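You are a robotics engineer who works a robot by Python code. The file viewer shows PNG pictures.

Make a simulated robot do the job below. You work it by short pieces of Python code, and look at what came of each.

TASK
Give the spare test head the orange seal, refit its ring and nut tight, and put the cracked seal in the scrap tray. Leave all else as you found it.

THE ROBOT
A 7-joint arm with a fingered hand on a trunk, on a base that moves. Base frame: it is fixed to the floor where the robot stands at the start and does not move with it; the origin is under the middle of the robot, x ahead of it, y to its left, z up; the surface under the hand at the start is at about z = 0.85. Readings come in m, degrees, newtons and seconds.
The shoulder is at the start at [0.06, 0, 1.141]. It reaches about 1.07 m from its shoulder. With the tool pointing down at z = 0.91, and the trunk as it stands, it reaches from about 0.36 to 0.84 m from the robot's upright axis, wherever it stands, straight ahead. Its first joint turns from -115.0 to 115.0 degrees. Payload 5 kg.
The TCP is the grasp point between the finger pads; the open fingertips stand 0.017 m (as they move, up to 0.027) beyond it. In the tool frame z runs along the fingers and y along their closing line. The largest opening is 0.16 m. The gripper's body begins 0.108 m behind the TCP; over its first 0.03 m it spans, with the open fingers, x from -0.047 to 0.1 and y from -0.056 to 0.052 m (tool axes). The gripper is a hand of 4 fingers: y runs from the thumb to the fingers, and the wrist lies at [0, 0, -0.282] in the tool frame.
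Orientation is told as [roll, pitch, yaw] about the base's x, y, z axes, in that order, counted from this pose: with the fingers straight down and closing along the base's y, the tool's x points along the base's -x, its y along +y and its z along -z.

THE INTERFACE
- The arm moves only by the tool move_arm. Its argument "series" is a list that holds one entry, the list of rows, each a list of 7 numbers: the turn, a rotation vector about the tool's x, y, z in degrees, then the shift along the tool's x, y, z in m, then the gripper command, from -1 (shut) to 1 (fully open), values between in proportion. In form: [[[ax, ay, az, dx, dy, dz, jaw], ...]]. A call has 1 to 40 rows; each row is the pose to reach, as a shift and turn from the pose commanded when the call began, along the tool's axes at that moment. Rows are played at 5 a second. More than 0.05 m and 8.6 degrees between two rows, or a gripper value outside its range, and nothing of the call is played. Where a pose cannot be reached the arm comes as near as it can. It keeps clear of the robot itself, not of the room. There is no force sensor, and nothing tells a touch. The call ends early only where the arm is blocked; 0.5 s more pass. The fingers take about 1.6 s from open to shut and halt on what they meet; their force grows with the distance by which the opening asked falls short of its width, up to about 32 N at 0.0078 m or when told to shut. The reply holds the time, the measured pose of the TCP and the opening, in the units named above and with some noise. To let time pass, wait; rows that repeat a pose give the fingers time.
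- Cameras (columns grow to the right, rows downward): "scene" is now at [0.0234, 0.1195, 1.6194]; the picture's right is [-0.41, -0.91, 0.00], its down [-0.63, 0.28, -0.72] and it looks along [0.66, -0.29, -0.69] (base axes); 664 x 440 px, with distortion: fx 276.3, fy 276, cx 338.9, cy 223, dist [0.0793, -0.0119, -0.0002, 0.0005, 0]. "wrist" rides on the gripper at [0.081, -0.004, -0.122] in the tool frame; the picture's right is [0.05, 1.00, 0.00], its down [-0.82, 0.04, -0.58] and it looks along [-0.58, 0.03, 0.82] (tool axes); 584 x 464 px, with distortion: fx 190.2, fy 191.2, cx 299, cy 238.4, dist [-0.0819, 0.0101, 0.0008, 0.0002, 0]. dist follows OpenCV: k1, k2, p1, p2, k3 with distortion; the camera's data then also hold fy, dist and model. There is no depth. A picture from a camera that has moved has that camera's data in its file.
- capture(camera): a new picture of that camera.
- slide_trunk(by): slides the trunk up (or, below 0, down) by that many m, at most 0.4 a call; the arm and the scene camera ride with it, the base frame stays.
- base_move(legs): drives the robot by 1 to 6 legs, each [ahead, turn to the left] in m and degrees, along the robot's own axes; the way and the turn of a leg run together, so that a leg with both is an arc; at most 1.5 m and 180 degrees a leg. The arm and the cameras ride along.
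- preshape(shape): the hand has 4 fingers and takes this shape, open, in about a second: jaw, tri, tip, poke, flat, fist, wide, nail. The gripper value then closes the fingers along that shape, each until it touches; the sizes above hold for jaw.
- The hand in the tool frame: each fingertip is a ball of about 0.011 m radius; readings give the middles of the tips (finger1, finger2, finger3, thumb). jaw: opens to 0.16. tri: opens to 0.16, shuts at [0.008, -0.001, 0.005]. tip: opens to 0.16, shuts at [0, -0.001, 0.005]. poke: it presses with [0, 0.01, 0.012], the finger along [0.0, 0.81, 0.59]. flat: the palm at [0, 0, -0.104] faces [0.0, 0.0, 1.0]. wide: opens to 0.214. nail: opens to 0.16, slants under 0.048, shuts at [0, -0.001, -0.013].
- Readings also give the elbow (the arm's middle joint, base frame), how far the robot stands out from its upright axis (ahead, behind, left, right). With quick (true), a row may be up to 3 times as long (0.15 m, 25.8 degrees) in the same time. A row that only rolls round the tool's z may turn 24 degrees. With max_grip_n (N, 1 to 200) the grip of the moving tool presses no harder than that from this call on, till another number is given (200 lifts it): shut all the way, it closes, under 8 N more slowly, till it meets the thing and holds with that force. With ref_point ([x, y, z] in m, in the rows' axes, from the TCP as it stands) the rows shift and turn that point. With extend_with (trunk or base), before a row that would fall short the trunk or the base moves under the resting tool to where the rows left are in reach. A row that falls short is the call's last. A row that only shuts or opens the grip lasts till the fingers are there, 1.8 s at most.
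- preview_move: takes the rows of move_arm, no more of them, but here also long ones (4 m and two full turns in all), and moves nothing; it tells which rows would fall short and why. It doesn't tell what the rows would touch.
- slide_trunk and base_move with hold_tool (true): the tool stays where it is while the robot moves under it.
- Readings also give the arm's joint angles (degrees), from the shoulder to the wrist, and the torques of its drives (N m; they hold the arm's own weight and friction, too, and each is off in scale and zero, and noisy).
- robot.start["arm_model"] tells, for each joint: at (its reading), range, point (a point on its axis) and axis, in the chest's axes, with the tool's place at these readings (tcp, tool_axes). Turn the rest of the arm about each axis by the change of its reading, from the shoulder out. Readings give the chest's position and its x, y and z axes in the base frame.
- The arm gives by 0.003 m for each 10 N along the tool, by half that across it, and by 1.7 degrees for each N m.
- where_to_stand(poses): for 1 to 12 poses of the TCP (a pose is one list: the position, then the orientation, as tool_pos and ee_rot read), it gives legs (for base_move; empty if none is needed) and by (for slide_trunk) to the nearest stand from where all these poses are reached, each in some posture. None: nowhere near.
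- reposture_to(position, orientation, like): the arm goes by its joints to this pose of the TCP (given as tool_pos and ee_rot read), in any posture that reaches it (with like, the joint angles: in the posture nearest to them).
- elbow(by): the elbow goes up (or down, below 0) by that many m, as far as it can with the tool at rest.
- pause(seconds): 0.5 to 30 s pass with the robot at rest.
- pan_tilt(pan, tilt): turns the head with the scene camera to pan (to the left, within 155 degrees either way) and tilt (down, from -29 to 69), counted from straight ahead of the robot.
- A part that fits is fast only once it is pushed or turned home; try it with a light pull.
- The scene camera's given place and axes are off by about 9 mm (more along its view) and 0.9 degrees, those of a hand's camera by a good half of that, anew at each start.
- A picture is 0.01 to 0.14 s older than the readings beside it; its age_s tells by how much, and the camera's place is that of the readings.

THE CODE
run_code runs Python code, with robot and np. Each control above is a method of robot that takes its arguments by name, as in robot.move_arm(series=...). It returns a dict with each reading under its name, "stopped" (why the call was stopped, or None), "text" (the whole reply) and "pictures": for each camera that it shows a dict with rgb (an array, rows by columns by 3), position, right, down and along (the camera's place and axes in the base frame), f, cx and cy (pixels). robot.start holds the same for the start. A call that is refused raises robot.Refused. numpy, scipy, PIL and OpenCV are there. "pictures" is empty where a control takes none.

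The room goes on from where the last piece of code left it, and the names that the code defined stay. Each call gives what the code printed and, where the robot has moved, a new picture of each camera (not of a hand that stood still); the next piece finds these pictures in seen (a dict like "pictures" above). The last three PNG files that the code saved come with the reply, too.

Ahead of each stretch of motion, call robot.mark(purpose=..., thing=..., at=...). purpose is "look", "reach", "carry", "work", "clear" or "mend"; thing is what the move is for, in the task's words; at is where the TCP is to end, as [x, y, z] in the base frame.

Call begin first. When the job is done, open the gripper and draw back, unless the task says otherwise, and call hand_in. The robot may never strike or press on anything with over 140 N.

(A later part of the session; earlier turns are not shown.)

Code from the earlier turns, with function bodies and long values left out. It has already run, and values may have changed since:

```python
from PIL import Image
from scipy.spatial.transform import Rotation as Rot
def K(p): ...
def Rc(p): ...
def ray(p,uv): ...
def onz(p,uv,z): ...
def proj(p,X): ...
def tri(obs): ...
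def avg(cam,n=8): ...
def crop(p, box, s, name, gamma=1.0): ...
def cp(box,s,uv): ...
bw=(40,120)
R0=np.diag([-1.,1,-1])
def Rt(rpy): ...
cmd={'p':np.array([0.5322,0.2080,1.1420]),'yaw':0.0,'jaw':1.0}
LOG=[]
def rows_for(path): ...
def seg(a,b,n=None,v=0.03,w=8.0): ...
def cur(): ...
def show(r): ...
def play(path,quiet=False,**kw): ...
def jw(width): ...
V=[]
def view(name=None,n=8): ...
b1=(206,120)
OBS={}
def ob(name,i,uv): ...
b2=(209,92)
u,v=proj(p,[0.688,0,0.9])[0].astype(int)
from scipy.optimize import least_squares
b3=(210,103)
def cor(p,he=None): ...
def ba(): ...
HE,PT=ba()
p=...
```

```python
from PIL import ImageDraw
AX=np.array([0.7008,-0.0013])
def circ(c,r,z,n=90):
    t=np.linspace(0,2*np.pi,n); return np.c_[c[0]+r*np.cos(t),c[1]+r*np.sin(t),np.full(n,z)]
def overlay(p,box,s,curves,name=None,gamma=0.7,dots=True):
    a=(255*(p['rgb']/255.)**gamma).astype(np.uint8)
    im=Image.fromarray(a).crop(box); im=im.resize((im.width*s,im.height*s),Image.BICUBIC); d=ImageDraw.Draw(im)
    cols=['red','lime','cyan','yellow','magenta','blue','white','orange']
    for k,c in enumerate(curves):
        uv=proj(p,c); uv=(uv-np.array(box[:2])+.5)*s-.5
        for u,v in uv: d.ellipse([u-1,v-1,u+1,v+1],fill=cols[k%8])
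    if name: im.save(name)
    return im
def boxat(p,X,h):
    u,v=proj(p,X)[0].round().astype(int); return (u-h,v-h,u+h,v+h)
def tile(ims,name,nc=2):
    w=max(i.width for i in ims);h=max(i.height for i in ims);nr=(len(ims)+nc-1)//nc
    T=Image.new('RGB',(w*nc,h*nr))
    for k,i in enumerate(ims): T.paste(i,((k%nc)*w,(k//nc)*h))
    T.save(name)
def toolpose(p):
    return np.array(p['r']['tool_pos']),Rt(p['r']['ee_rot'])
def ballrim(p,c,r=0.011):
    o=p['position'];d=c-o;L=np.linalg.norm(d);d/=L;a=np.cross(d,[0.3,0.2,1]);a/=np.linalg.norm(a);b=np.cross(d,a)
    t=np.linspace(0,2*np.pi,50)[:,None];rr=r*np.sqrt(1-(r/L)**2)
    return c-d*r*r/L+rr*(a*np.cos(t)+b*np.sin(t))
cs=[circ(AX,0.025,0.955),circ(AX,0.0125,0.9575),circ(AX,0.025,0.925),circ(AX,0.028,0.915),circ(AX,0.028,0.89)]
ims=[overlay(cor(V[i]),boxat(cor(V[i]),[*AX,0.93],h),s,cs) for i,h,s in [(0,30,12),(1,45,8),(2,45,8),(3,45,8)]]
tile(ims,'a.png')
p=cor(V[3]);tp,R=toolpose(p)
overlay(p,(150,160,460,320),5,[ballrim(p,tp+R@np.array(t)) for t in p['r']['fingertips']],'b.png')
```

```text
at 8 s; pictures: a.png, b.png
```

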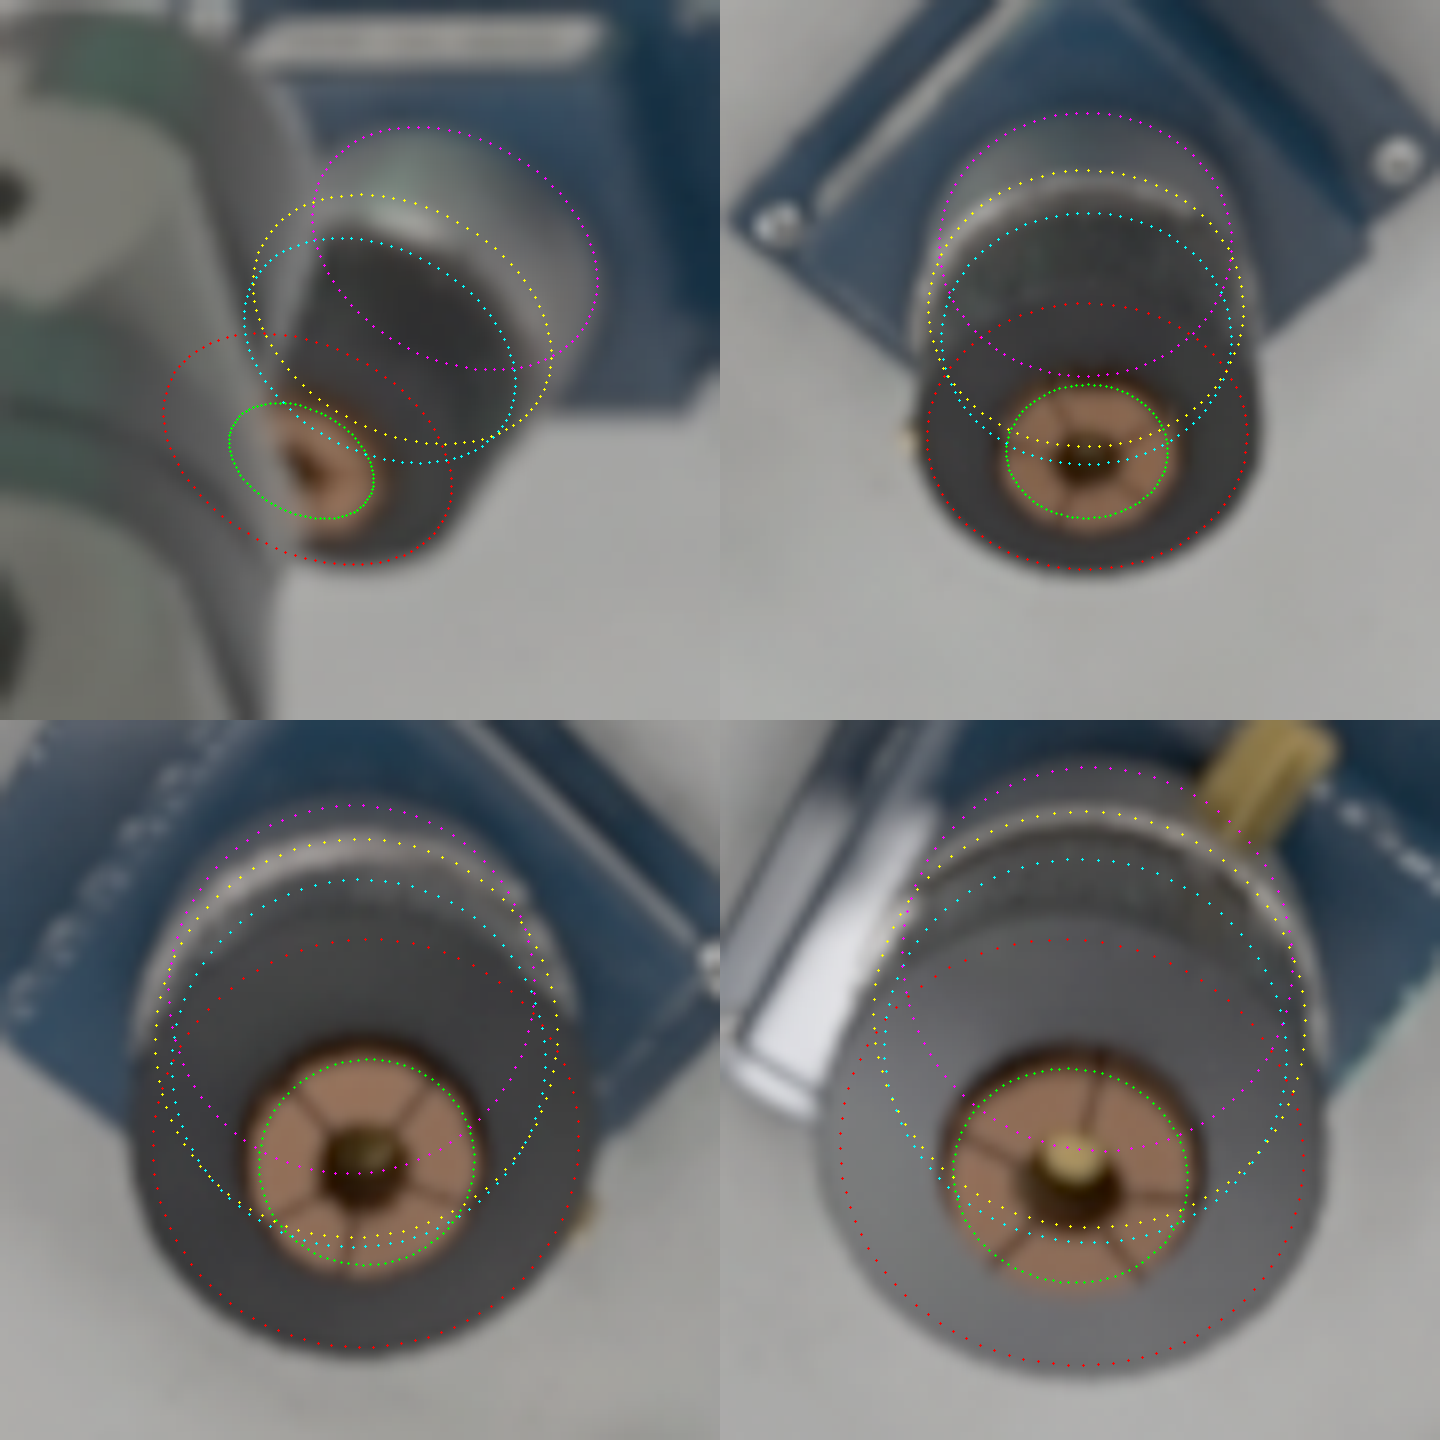

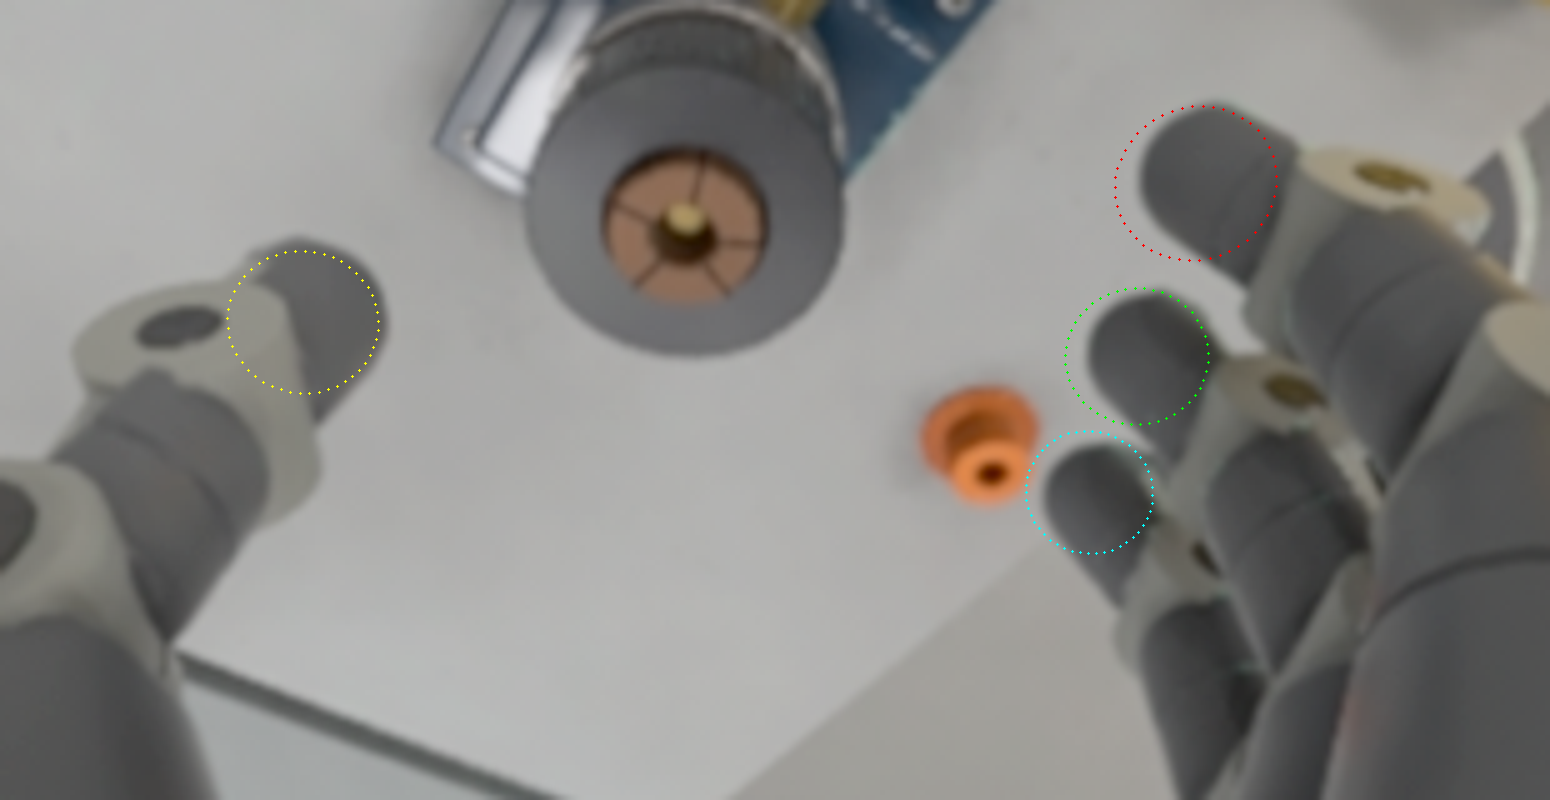

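```python
MP=np.array([0.0812,-0.0043,-0.1219])
_r=np.array([0.0526,0.9986,0.0004]);_a=np.array([-0.5767,0.030,0.8164]);_a/=np.linalg.norm(_a);_r-=_a*(_r@_a);_r/=np.linalg.norm(_r)
MR=np.array([_r,np.cross(_a,_r),_a]).T
def toolpose(p):
    R=Rc(p)@MR.T; return np.array(p['position'])-R@MP,R
def rpy(R): return Rot.from_matrix(R@R0.T).as_euler('xyz',degrees=True)
def tp(p):
    t,R=toolpose(p); print('true tool',t.round(4),rpy(R).round(2),'minus cmd',(t-p['cmd'][0]).round(4))
for p in V: tp(p)
robot.mark(purpose='reach',thing='nut of the spare test head',at=[0.7008,-0.0013,0.942])
r=play(seg(cur(),([*AX,0.942],-285,jw(0.085))))
p=view();tp(p)
q=cor(p);t,R=toolpose(p)
overlay(q,(190,150,420,330),6,[ballrim(q,t+R@np.array(x)) for x in p['r']['fingertips']]+[circ(AX,0.0275,0.953),circ(AX,0.014,0.9575)],'b.png')
```

```text
true tool [0.5327 0.2065 1.1419] [ 0.    0.   -0.01] minus cmd [ 0.0005 -0.0015 -0.0001]
true tool [0.6554 0.0337 1.0298] [  0.17   0.21 -45.08] minus cmd [ 0.0004 -0.0013 -0.0002]
true tool [ 0.6854 -0.0018  1.0049] [ 1.2000e-01 -1.7000e-01 -1.4033e+02] minus cmd [ 0.0004 -0.0018 -0.0001]
true tool [ 0.6908 -0.001   0.9843] [-9.00e-02 -2.90e-01  1.25e+02] minus cmd [ 0.0008 -0.001  -0.0007]
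t 9.8 stop None pos [0.7007, -0.0006, 0.9422] rot [0.1, -0.1, 75.0] w 0.0872
  cmd [ 0.7008 -0.0013  0.942 ] -285.0 0.062 q [-29.4, 52.2, -48.8, 80.5, 18.9, 77.7, 147.9] tq [-0.53, -28.63, -8.33, -7.85, 0.0, -0.01, 0.04]
  tips [[0.0302, 0.0527, 0.0057], [-0.0005, 0.0544, 0.0057], [-0.0294, 0.0527, 0.0061], [-0.0005, -0.057, 0.0044]]
true tool [ 0.7013 -0.0024  0.9418] [ 1.000e-01 -5.000e-02  7.499e+01] minus cmd [ 0.0005 -0.0011 -0.0002]
at 10 s; pictures: scene, wrist, b.png
```

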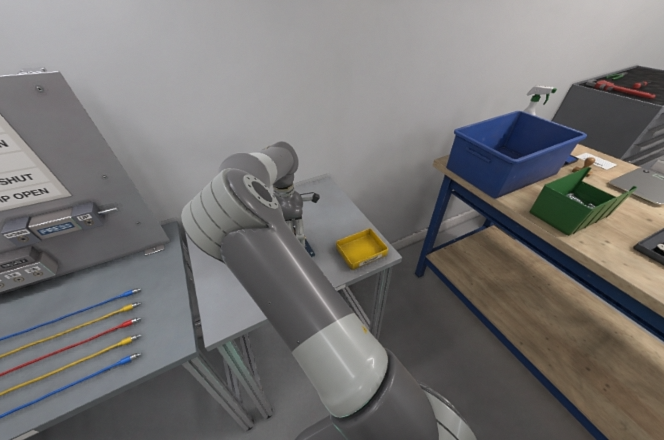

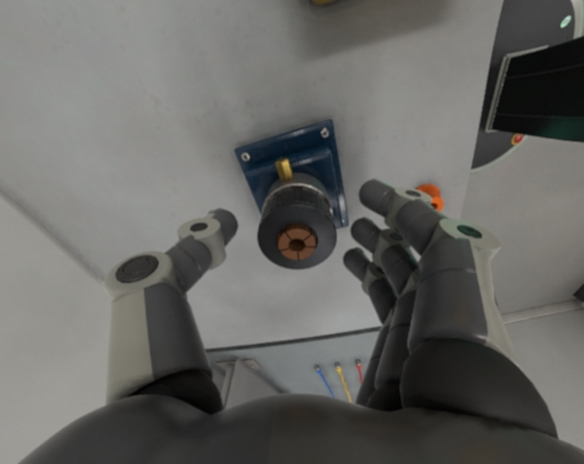

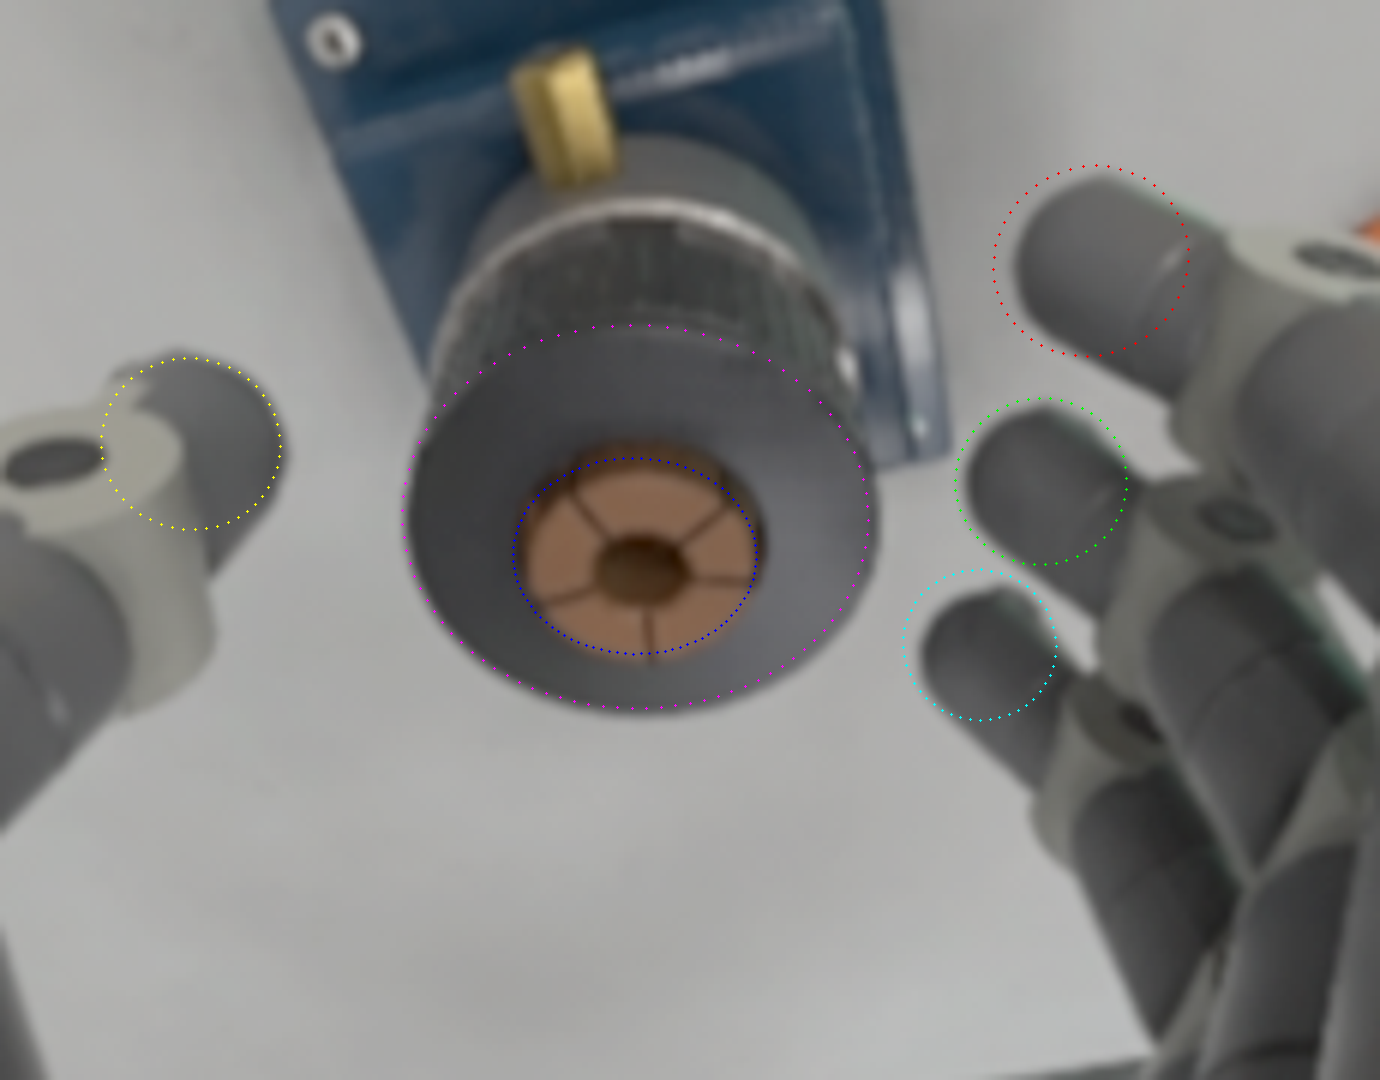

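```python
OFF=np.array([0.0005,-0.0013,-0.0002])
cmd['p']=cmd['p']+OFF
b4=(190,150)
ob('sFR',4,cp(b4,6,(334,41)));ob('old',4,cp(b4,6,(641,571)))
crop(V[4],(225,110,355,240),8,'a.png',0.7)
HE,PT=ba()
```

```text
he [0.0022 0.002  0.0028] [-0.1   0.32 -0.25] sd [0.0006 0.003  0.0042] [0.22 0.14 0.17] rms px 0.23364432458479203
sNL [0.6577 0.0465 0.8625] [0.0004 0.0005 0.0055]
sFL [0.7381 0.0511 0.8631] [0.0006 0.0006 0.0056]
sNR [ 0.6637 -0.0535  0.8634] [0.0005 0.0005 0.0055]
old [ 7.007e-01 -8.000e-04  9.578e-01] [0.0003 0.0003 0.0052]
new [0.5539 0.0413 0.8734] [0.0007 0.0005 0.0053]
sFR [ 0.7435 -0.0488  0.8634] [0.0006 0.0004 0.0055]
cNL [0.6475 0.0556 0.8581] [0.0005 0.0005 0.0055]
cFL [0.7466 0.0618 0.8596] [0.0005 0.0006 0.0055]
cNR [ 0.6549 -0.0642  0.8571] [0.0005 0.0006 0.0055]
cFR [ 0.7537 -0.0575  0.8594] [0.0007 0.0006 0.0057]
at 10 s; pictures: a.png
```

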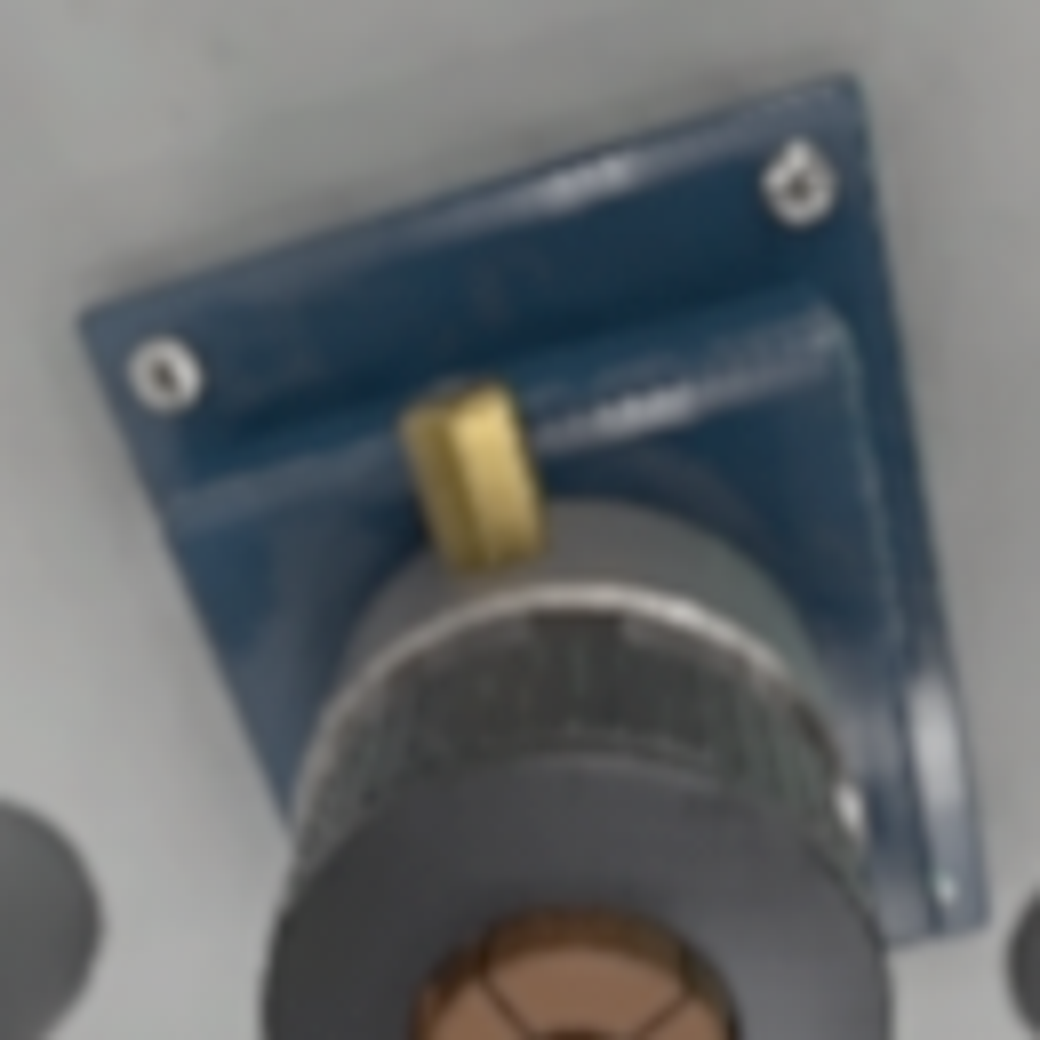

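```python
b4b=(225,110)
ob('sNR',4,cp(b4b,8,(797,184)));ob('cFR',4,cp(b4b,8,(73,314)));ob('cNR',4,cp(b4b,8,(861,66)))
HE,PT=ba()
AX=np.array([0.7007,-0.0010])
r=play([([*AX,0.942],-285,jw(0.07)),([*AX,0.942],-285,-1)])
p=view();tp(p)
q=cor(p);t,R=toolpose(p)
overlay(q,(190,150,420,330),6,[ballrim(q,t+R@np.array(x)) for x in p['r']['fingertips']]+[circ(AX,0.0275,0.953),circ(AX,0.014,0.9575)],'b.png')
```

```text
he [0.0024 0.0025 0.0029] [-0.06  0.26 -0.23] sd [0.0005 0.0031 0.0044] [0.21 0.13 0.17] rms px 0.25305347125165695
sNL [0.6577 0.0463 0.8631] [0.0005 0.0005 0.0057]
sFL [0.7379 0.0509 0.8638] [0.0005 0.0006 0.0058]
sNR [ 0.6635 -0.0535  0.864 ] [0.0004 0.0004 0.0057]
old [ 7.007e-01 -8.000e-04  9.585e-01] [0.0003 0.0003 0.0054]
new [0.5541 0.0413 0.8739] [0.0007 0.0005 0.0056]
sFR [ 0.7432 -0.0486  0.8645] [0.0006 0.0004 0.0056]
cNL [0.6475 0.0555 0.8587] [0.0005 0.0005 0.0057]
cFL [0.7464 0.0616 0.8604] [0.0005 0.0006 0.0057]
cNR [ 0.6544 -0.0641  0.8577] [0.0005 0.0005 0.0057]
cFR [ 0.7535 -0.0574  0.8602] [0.0006 0.0005 0.0057]
t 11.5 stop None pos [0.7001, 0.001, 0.9408] rot [0.0, -0.1, 75.3] w 0.0464
  cmd [ 0.7007 -0.001   0.942 ] -285 -1 q [-29.6, 52.1, -48.8, 80.6, 18.9, 77.5, 147.9] tq [-0.59, -28.45, -8.22, -8.62, 0.05, -0.07, 0.05]
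  tips [[0.0301, 0.0293, 0.0064], [0.0, 0.0366, 0.0062], [-0.0304, 0.0289, 0.0053], [0.0004, -0.0388, 0.004]]
true tool [7.017e-01 5.000e-04 9.404e-01] [ 3.000e-02 -1.400e-01  7.524e+01] minus cmd [ 0.001   0.0015 -0.0016]
at 12 s; pictures: scene, wrist, b.png
```

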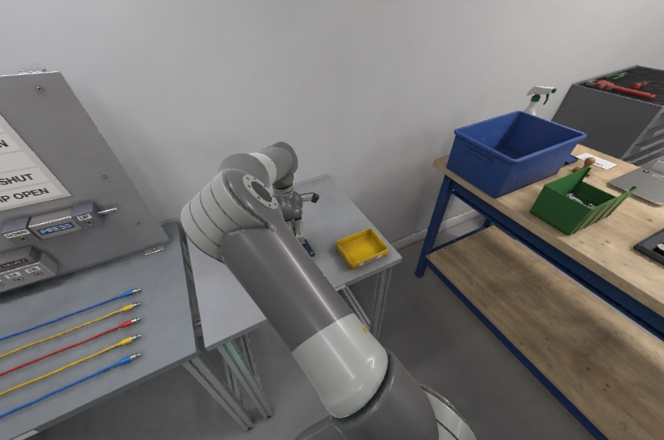

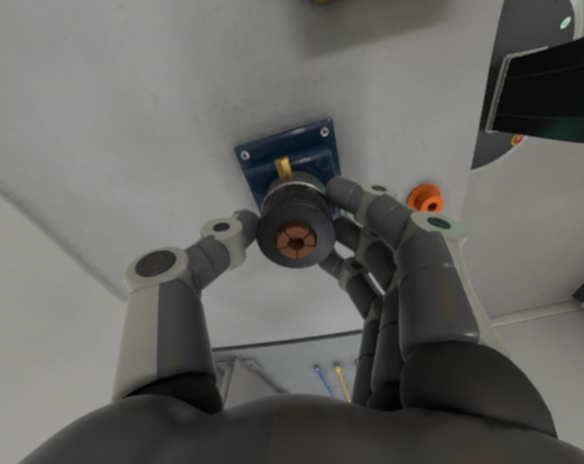

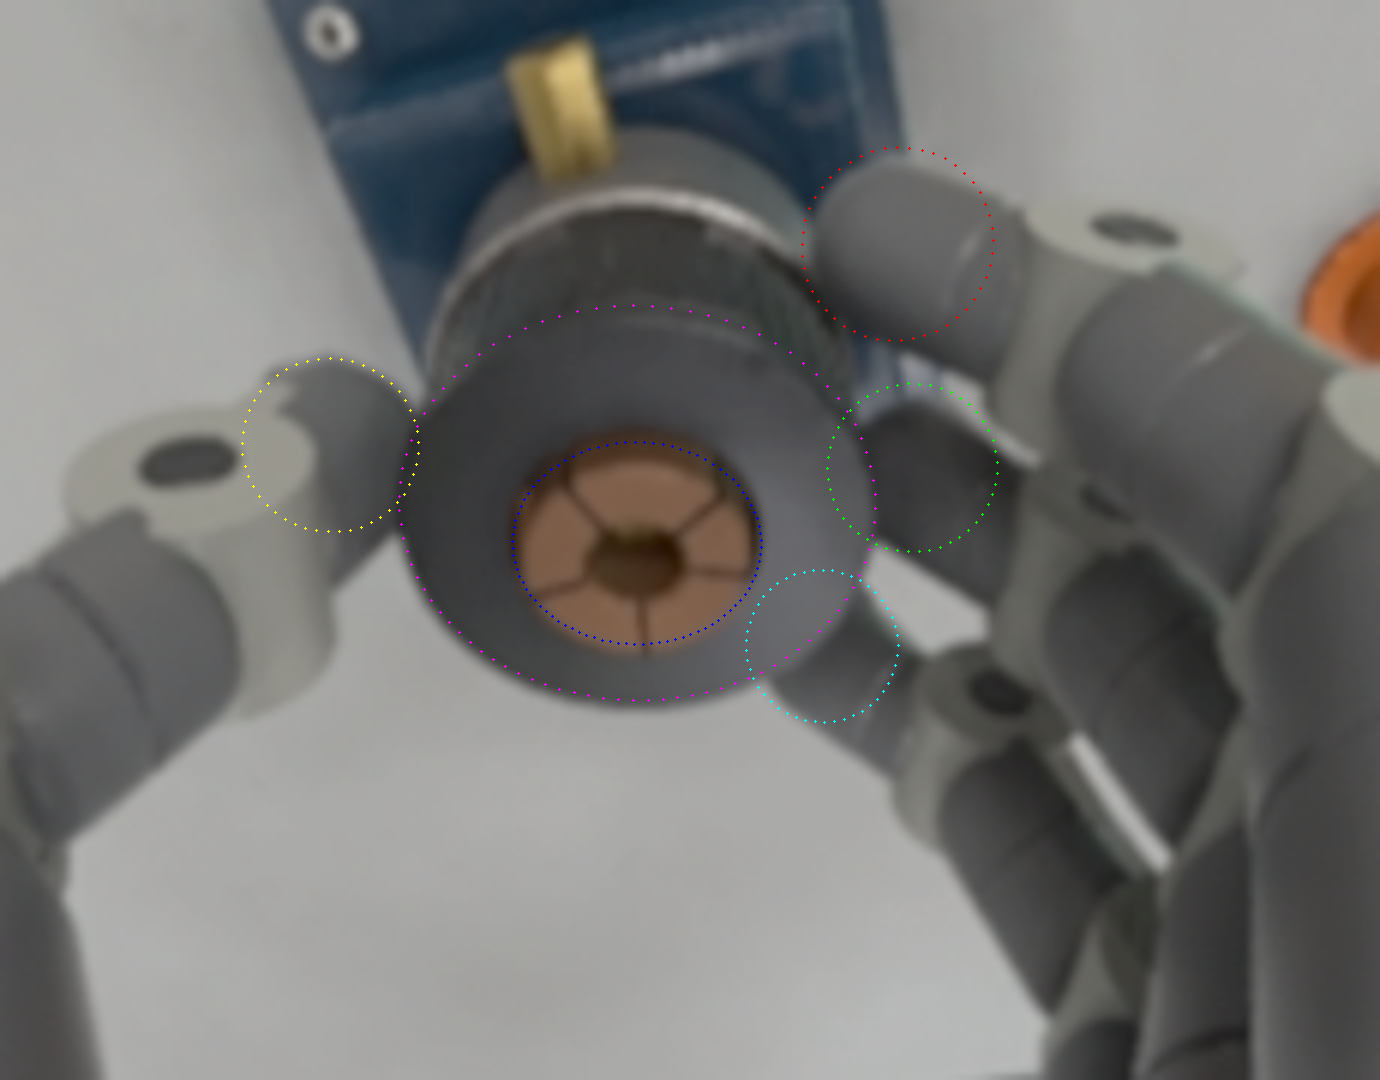

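```python
robot.mark(purpose='work',thing='nut of the spare test head (unscrew)',at=[0.7007,-0.001,0.948])
path=seg(cur(),([*AX,0.942],-269,-1),n=3)
path+=seg(path[-1],([*AX,0.9435],-165,-1),n=8)
try: r=play(path)
except robot.Refused as e:
    print(e); r=play(seg(cur(),([*AX,0.9435],-165,-1)))
p=view();tp(p)
q=cor(p);t,R=toolpose(p)
overlay(q,(190,110,420,300),6,[circ(AX,0.0275,0.953),circ(AX,0.014,0.9575),circ(AX,0.03,0.916),np.array([PT[k] for k in PT])],'b.png')
```

```text
t 14.1 stop None pos [0.6976, -0.0003, 0.9412] rot [0.0, -0.4, -165.2] w 0.0366
  cmd [ 0.7007 -0.001   0.9435] -165.0 -1.0 q [-12.7, 43.4, -19.5, 80.9, -3.6, 69.0, 46.2] tq [-0.11, -32.74, -3.36, -15.42, 0.44, -1.64, 0.03]
  tips [[0.0299, 0.0219, 0.0053], [-0.0005, 0.0349, 0.0065], [-0.03, 0.0107, 0.0064], [-0.0003, -0.0365, 0.0038]]
true tool [ 0.698  -0.0024  0.9413] [ 5.0000e-02 -3.9000e-01 -1.6531e+02] minus cmd [-0.0027 -0.0014 -0.0022]
at 14 s; pictures: scene, wrist, b.png
```

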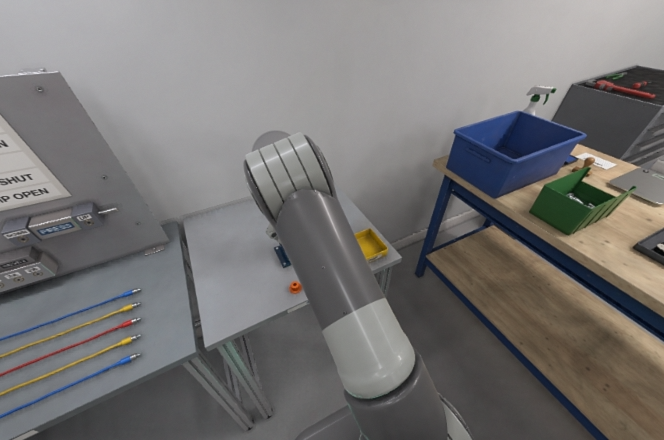

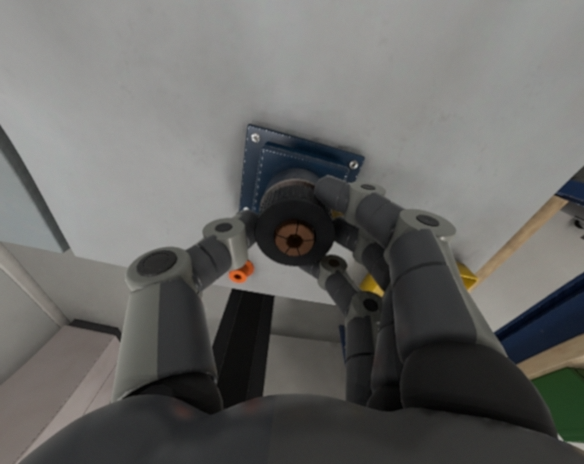

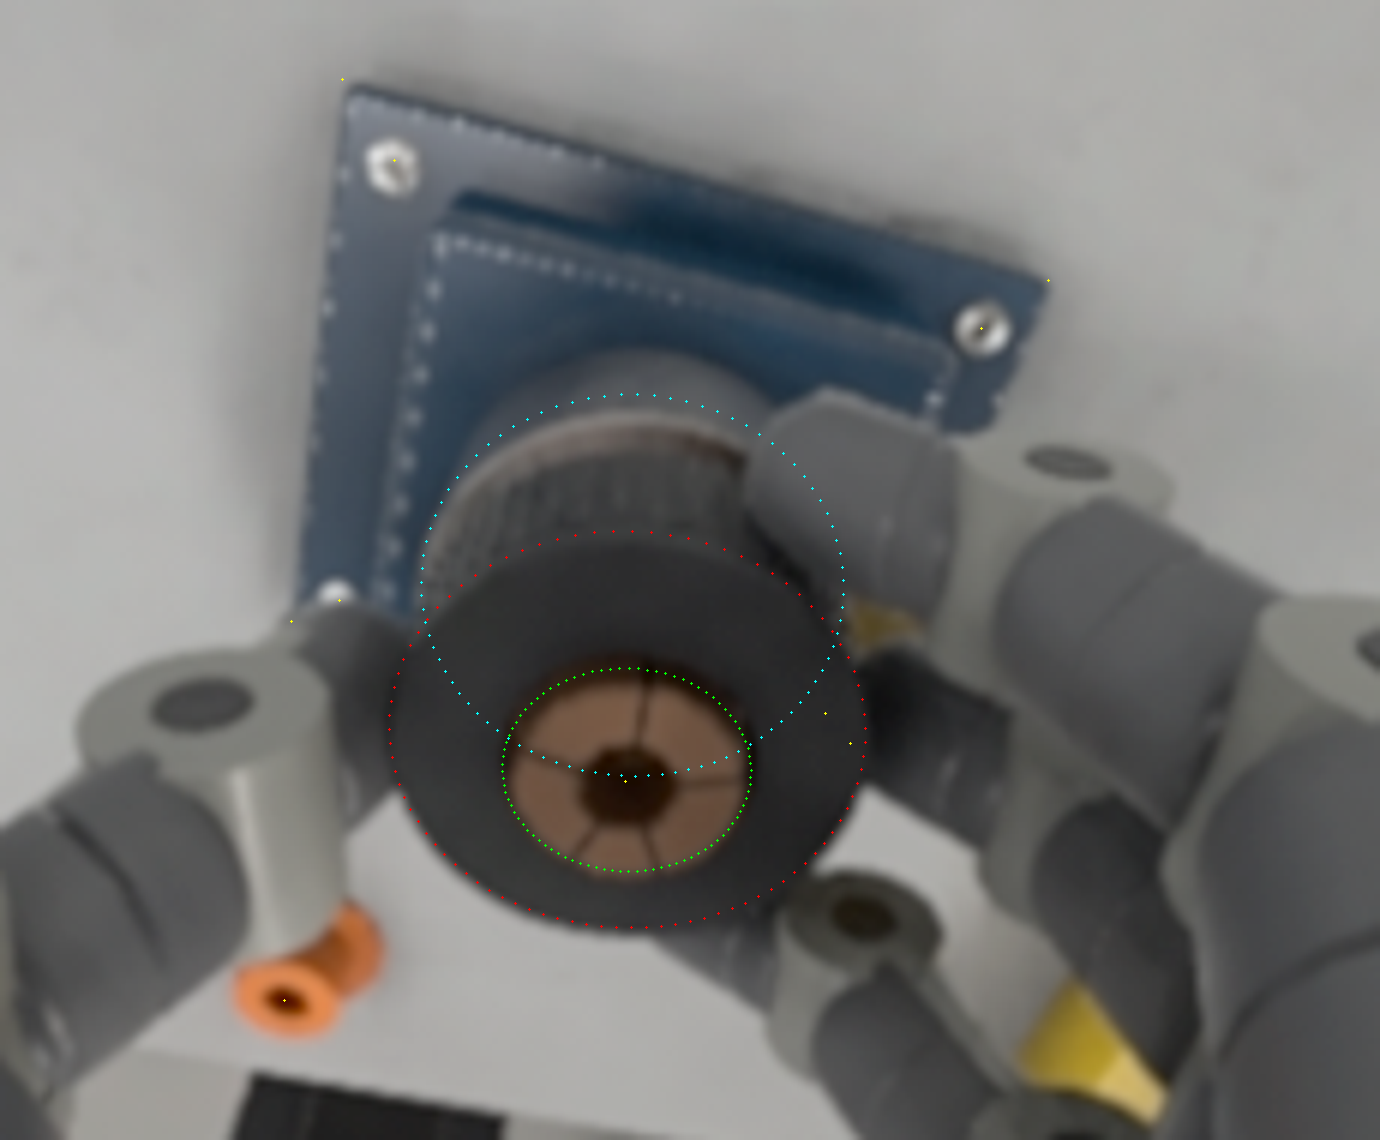

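```python
def at(axis,z,yaw,off):
    R=Rt([0,0,yaw]); d=R@np.array([off[0],off[1],0]); return np.array([axis[0]-d[0],axis[1]-d[1],z])
def turn(axis,z0,z1,y0,y1,off,jaw,step=13):
    n=int(np.ceil(abs(y1-y0)/step))
    return [(at(axis,z0+(z1-z0)*t,y0+(y1-y0)*t,off),y0+(y1-y0)*t,jaw) for t in np.arange(1,n+1)/n]
def intool(p,X):
    t,R=toolpose(p); return R.T@(np.array(X)-t)
noff=(0.0028,-0.0007)
path=turn(AX,0.9425,0.9445,-165,55,noff,-1,step=14)
try: r=play(path)
except robot.Refused as e:
    print(e); r=play(turn(AX,0.9425,0.9445,-165,55,noff,-1,step=8.4))
p=view();tp(p);print(intool(p,[*AX,0.953]))
q=cor(p);t,R=toolpose(p)
overlay(q,(190,110,420,300),6,[circ(AX,0.0275,0.956),circ(AX,0.014,0.9585),circ(AX,0.03,0.914),np.array([PT[k] for k in PT])],'b.png')
```

```text
row 1 steps farther than a row can; nothing moved
t 19.9 stop None pos [0.7021, 0.0014, 0.9417] rot [0.2, -0.2, 54.9] w 0.0361
  cmd [0.7017 0.0017 0.9445] 55.0 -1 q [17.3, 45.0, 27.3, 80.3, -41.2, 70.5, -150.3] tq [-1.02, -31.29, 5.99, -12.04, 0.08, -0.05, 0.09]
  tips [[0.0299, 0.0219, 0.0053], [-0.0005, 0.0349, 0.0065], [-0.03, 0.0102, 0.0052], [-0.0003, -0.0365, 0.0038]]
true tool [0.7024 0.003  0.9428] [ 0.15 -0.07 54.9 ] minus cmd [ 0.0007  0.0013 -0.0017]
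[ 0.00425224 -0.00090362 -0.01019146]
at 20 s; pictures: scene, wrist, b.png
```

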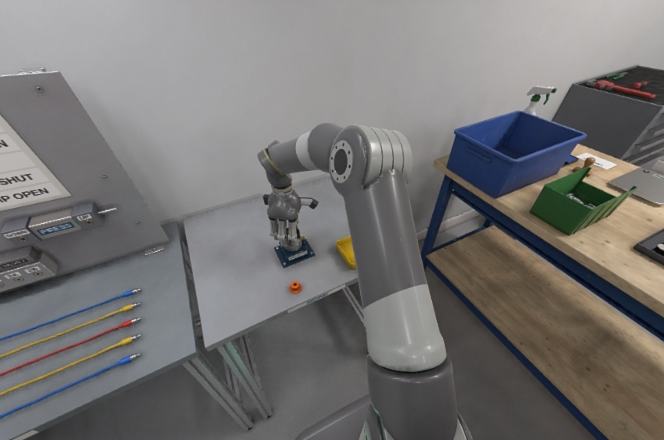

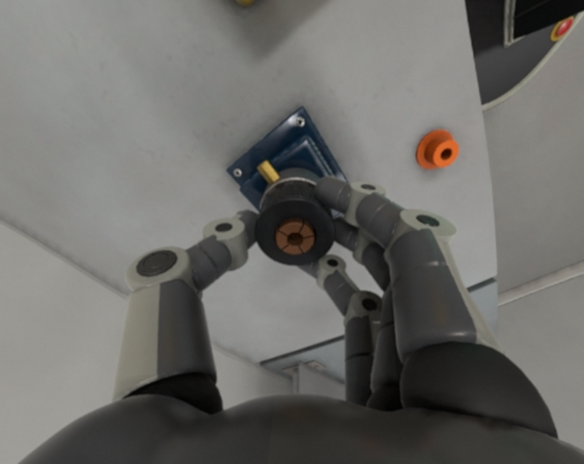

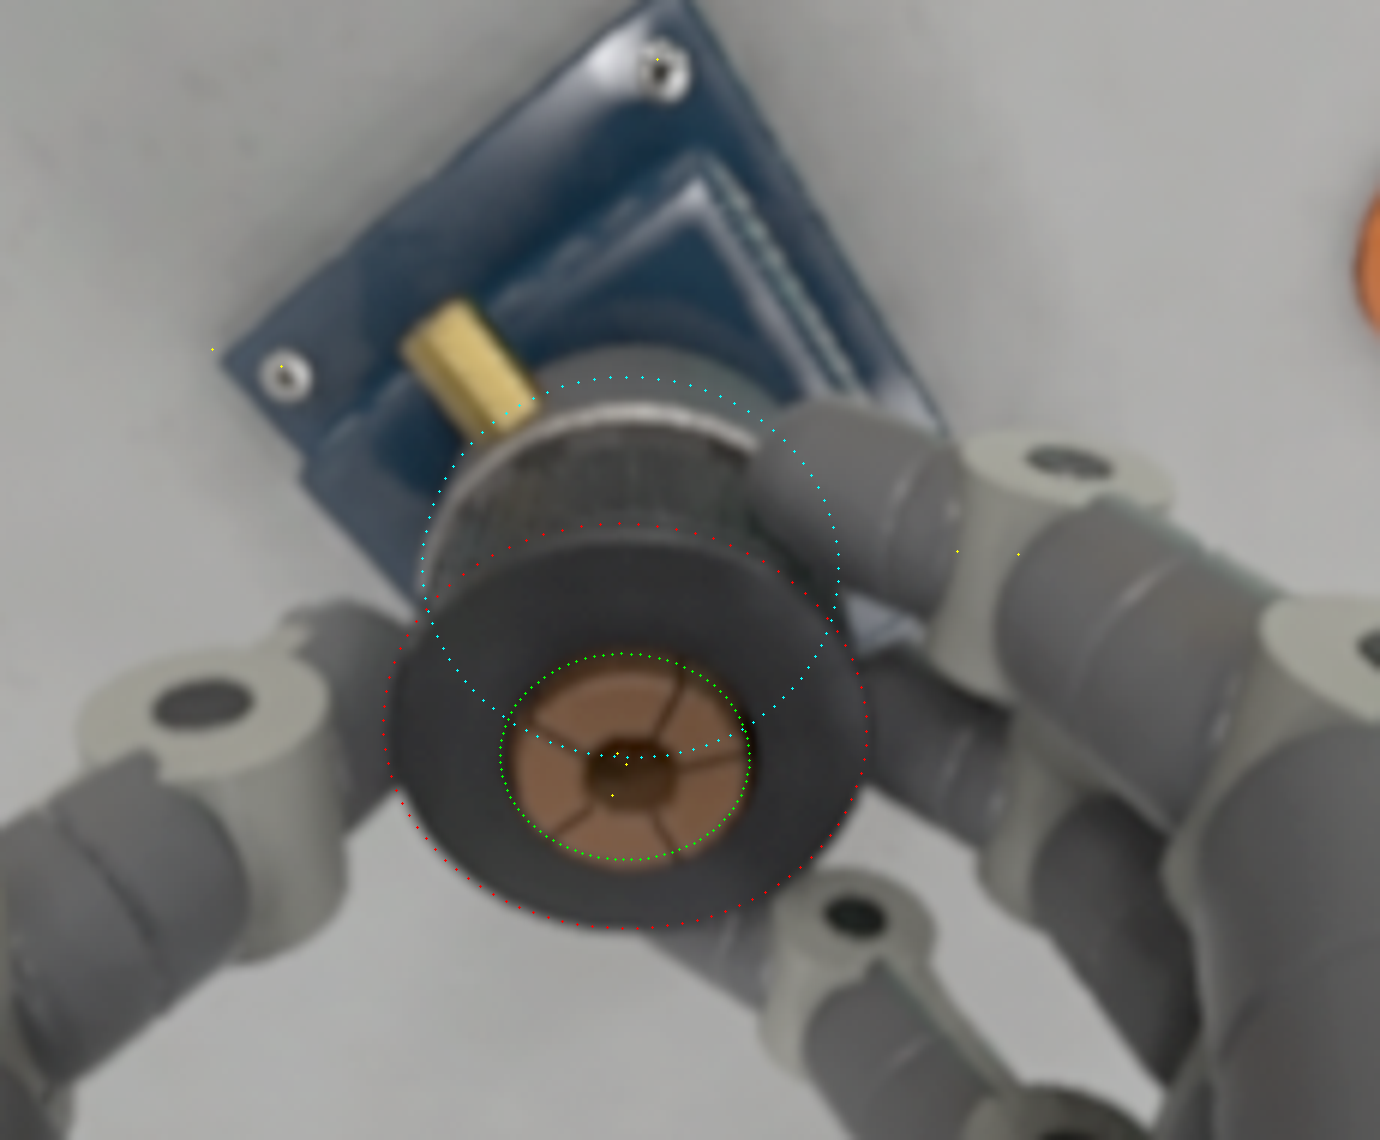

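```python
path=turn(AX,0.9445,0.945,55,135,noff,-1,step=8)
r=robot.preview_move(series=[rows_for(path)]); print(r['text'])
p=V[-1];q=cor(p)
overlay(q,(400,115,475,190),12,[np.array([PT['new']])],'a.png')
for k in ('sFR','sNR','new'): print(k,proj(q,PT[k]))
print(cp((190,110),6,(285,377)),cp((190,110),6,(661,71)))
for c,l in LOG: print(l['robot x, y, heading'],l['chest position'],l['chest axes'])
```

```text
would fall short: row 5, 6, 7, 8, 9, 10 (row 5: joint 7 at its end (1 is at the shoulder); short by 0.001 m and 6.0 degrees; another posture of the arm reaches the last pose; with extend_with the robot looks for a place from which the rows are in reach)
fingertips at the last pose, as now bent (base frame): [[0.704, -0.035, 0.939], [0.673, -0.023, 0.939], [0.67, 0.016, 0.939], [0.724, 0.028, 0.941]]
sFR [[236.53734142 170.73327811]]
sNR [[299.17763767 119.45191228]]
new [[445.19554417 152.3279471 ]]
(237.08333333333334, 172.41666666666666) (299.75, 121.41666666666667)
[-0.0002, -0.0017, 0.0] [0.0007, -0.0006, 1.141] [[1.0, 0.0, 0.0002], [0.0, 1.0, -0.0001], [-0.0002, 0.0001, 1.0]]
[-0.0002, -0.0017, 0.0] [0.001, -0.0007, 1.1409] [[1.0, 0.0, -0.0001], [0.0, 1.0, 0.0], [0.0001, 0.0, 1.0]]
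[-0.0002, -0.0017, 0.0] [0.0009, -0.0007, 1.1409] [[1.0, 0.0, 0.0], [0.0, 1.0, 0.0], [0.0, 0.0, 1.0]]
[-0.0002, -0.0017, 0.0] [0.0009, -0.0006, 1.1409] [[1.0, 0.0, 0.0], [0.0, 1.0, 0.0], [0.0, 0.0, 1.0]]
[-0.0002, -0.0017, 0.0] [0.001, -0.0006, 1.1409] [[1.0, 0.0, -0.0001], [0.0, 1.0, -0.0001], [0.0001, 0.0001, 1.0]]
[-0.0002, -0.0017, 0.0] [0.0005, -0.0007, 1.1409] [[1.0, -0.0003, 0.0004], [0.0003, 1.0, 0.0], [-0.0004, 0.0, 1.0]]
[-0.0002, -0.0017, 0.0] [0.0012, -0.0008, 1.1409] [[1.0, 0.0001, -0.0003], [-0.0001, 1.0, 0.0001], [0.0003, -0.0001, 1.0]]
at 20 s; pictures: scene, wrist, a.png
```

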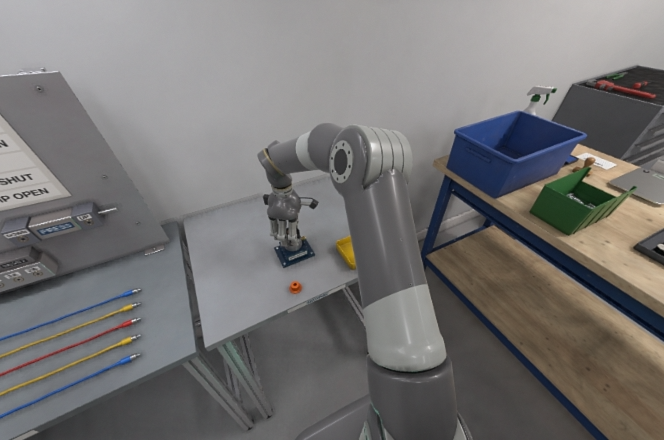

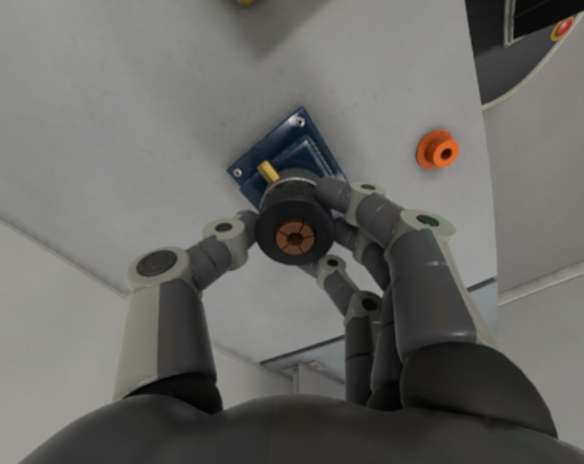

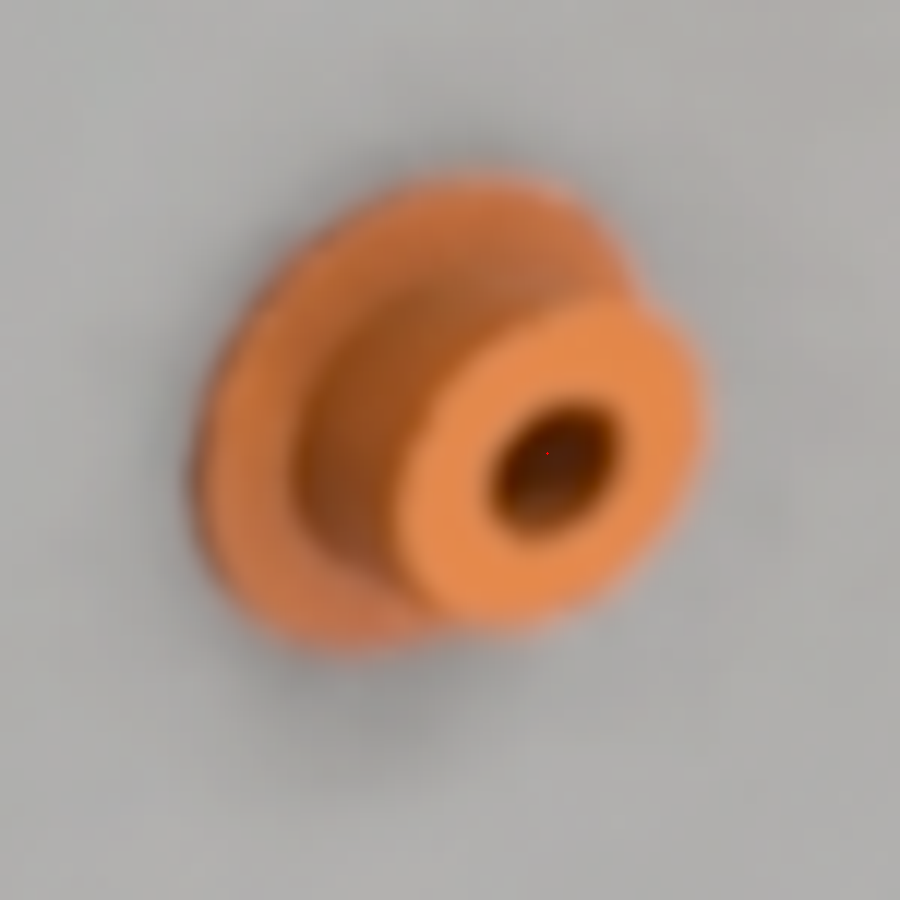

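```python
path=turn(AX,0.9445,0.9455,55,86,noff,-1,step=8)
path.append((at(AX,0.947,86,noff),86,-1))
r=play(path)
p=view();tp(p);print(intool(p,[*AX,0.953]))
q=cor(p);t,R=toolpose(p)
overlay(q,(190,110,420,300),6,[circ(AX,0.0275,0.956),circ(AX,0.014,0.9585),circ(AX,0.03,0.914),np.array([PT[k] for k in PT])],'b.png')
```

```text
t 21.5 stop None pos [0.7013, 0.0032, 0.9429] rot [0.2, -0.2, 86.0] w 0.0361
  cmd [0.7002 0.0018 0.947 ] 86 -1 q [30.3, 52.6, 50.4, 80.6, -63.8, 78.5, -172.5] tq [2.1, -33.46, 10.02, -11.91, -0.77, -0.04, 0.0]
  tips [[0.0299, 0.0219, 0.0053], [-0.0001, 0.0358, 0.006], [-0.03, 0.0099, 0.0066], [0.0, -0.036, 0.0049]]
true tool [0.7013 0.0028 0.9432] [ 0.17 -0.13 85.85] minus cmd [ 0.0011  0.0009 -0.0038]
[ 0.00380641  0.00039111 -0.00981505]
at 21 s; pictures: scene, wrist, b.png
```

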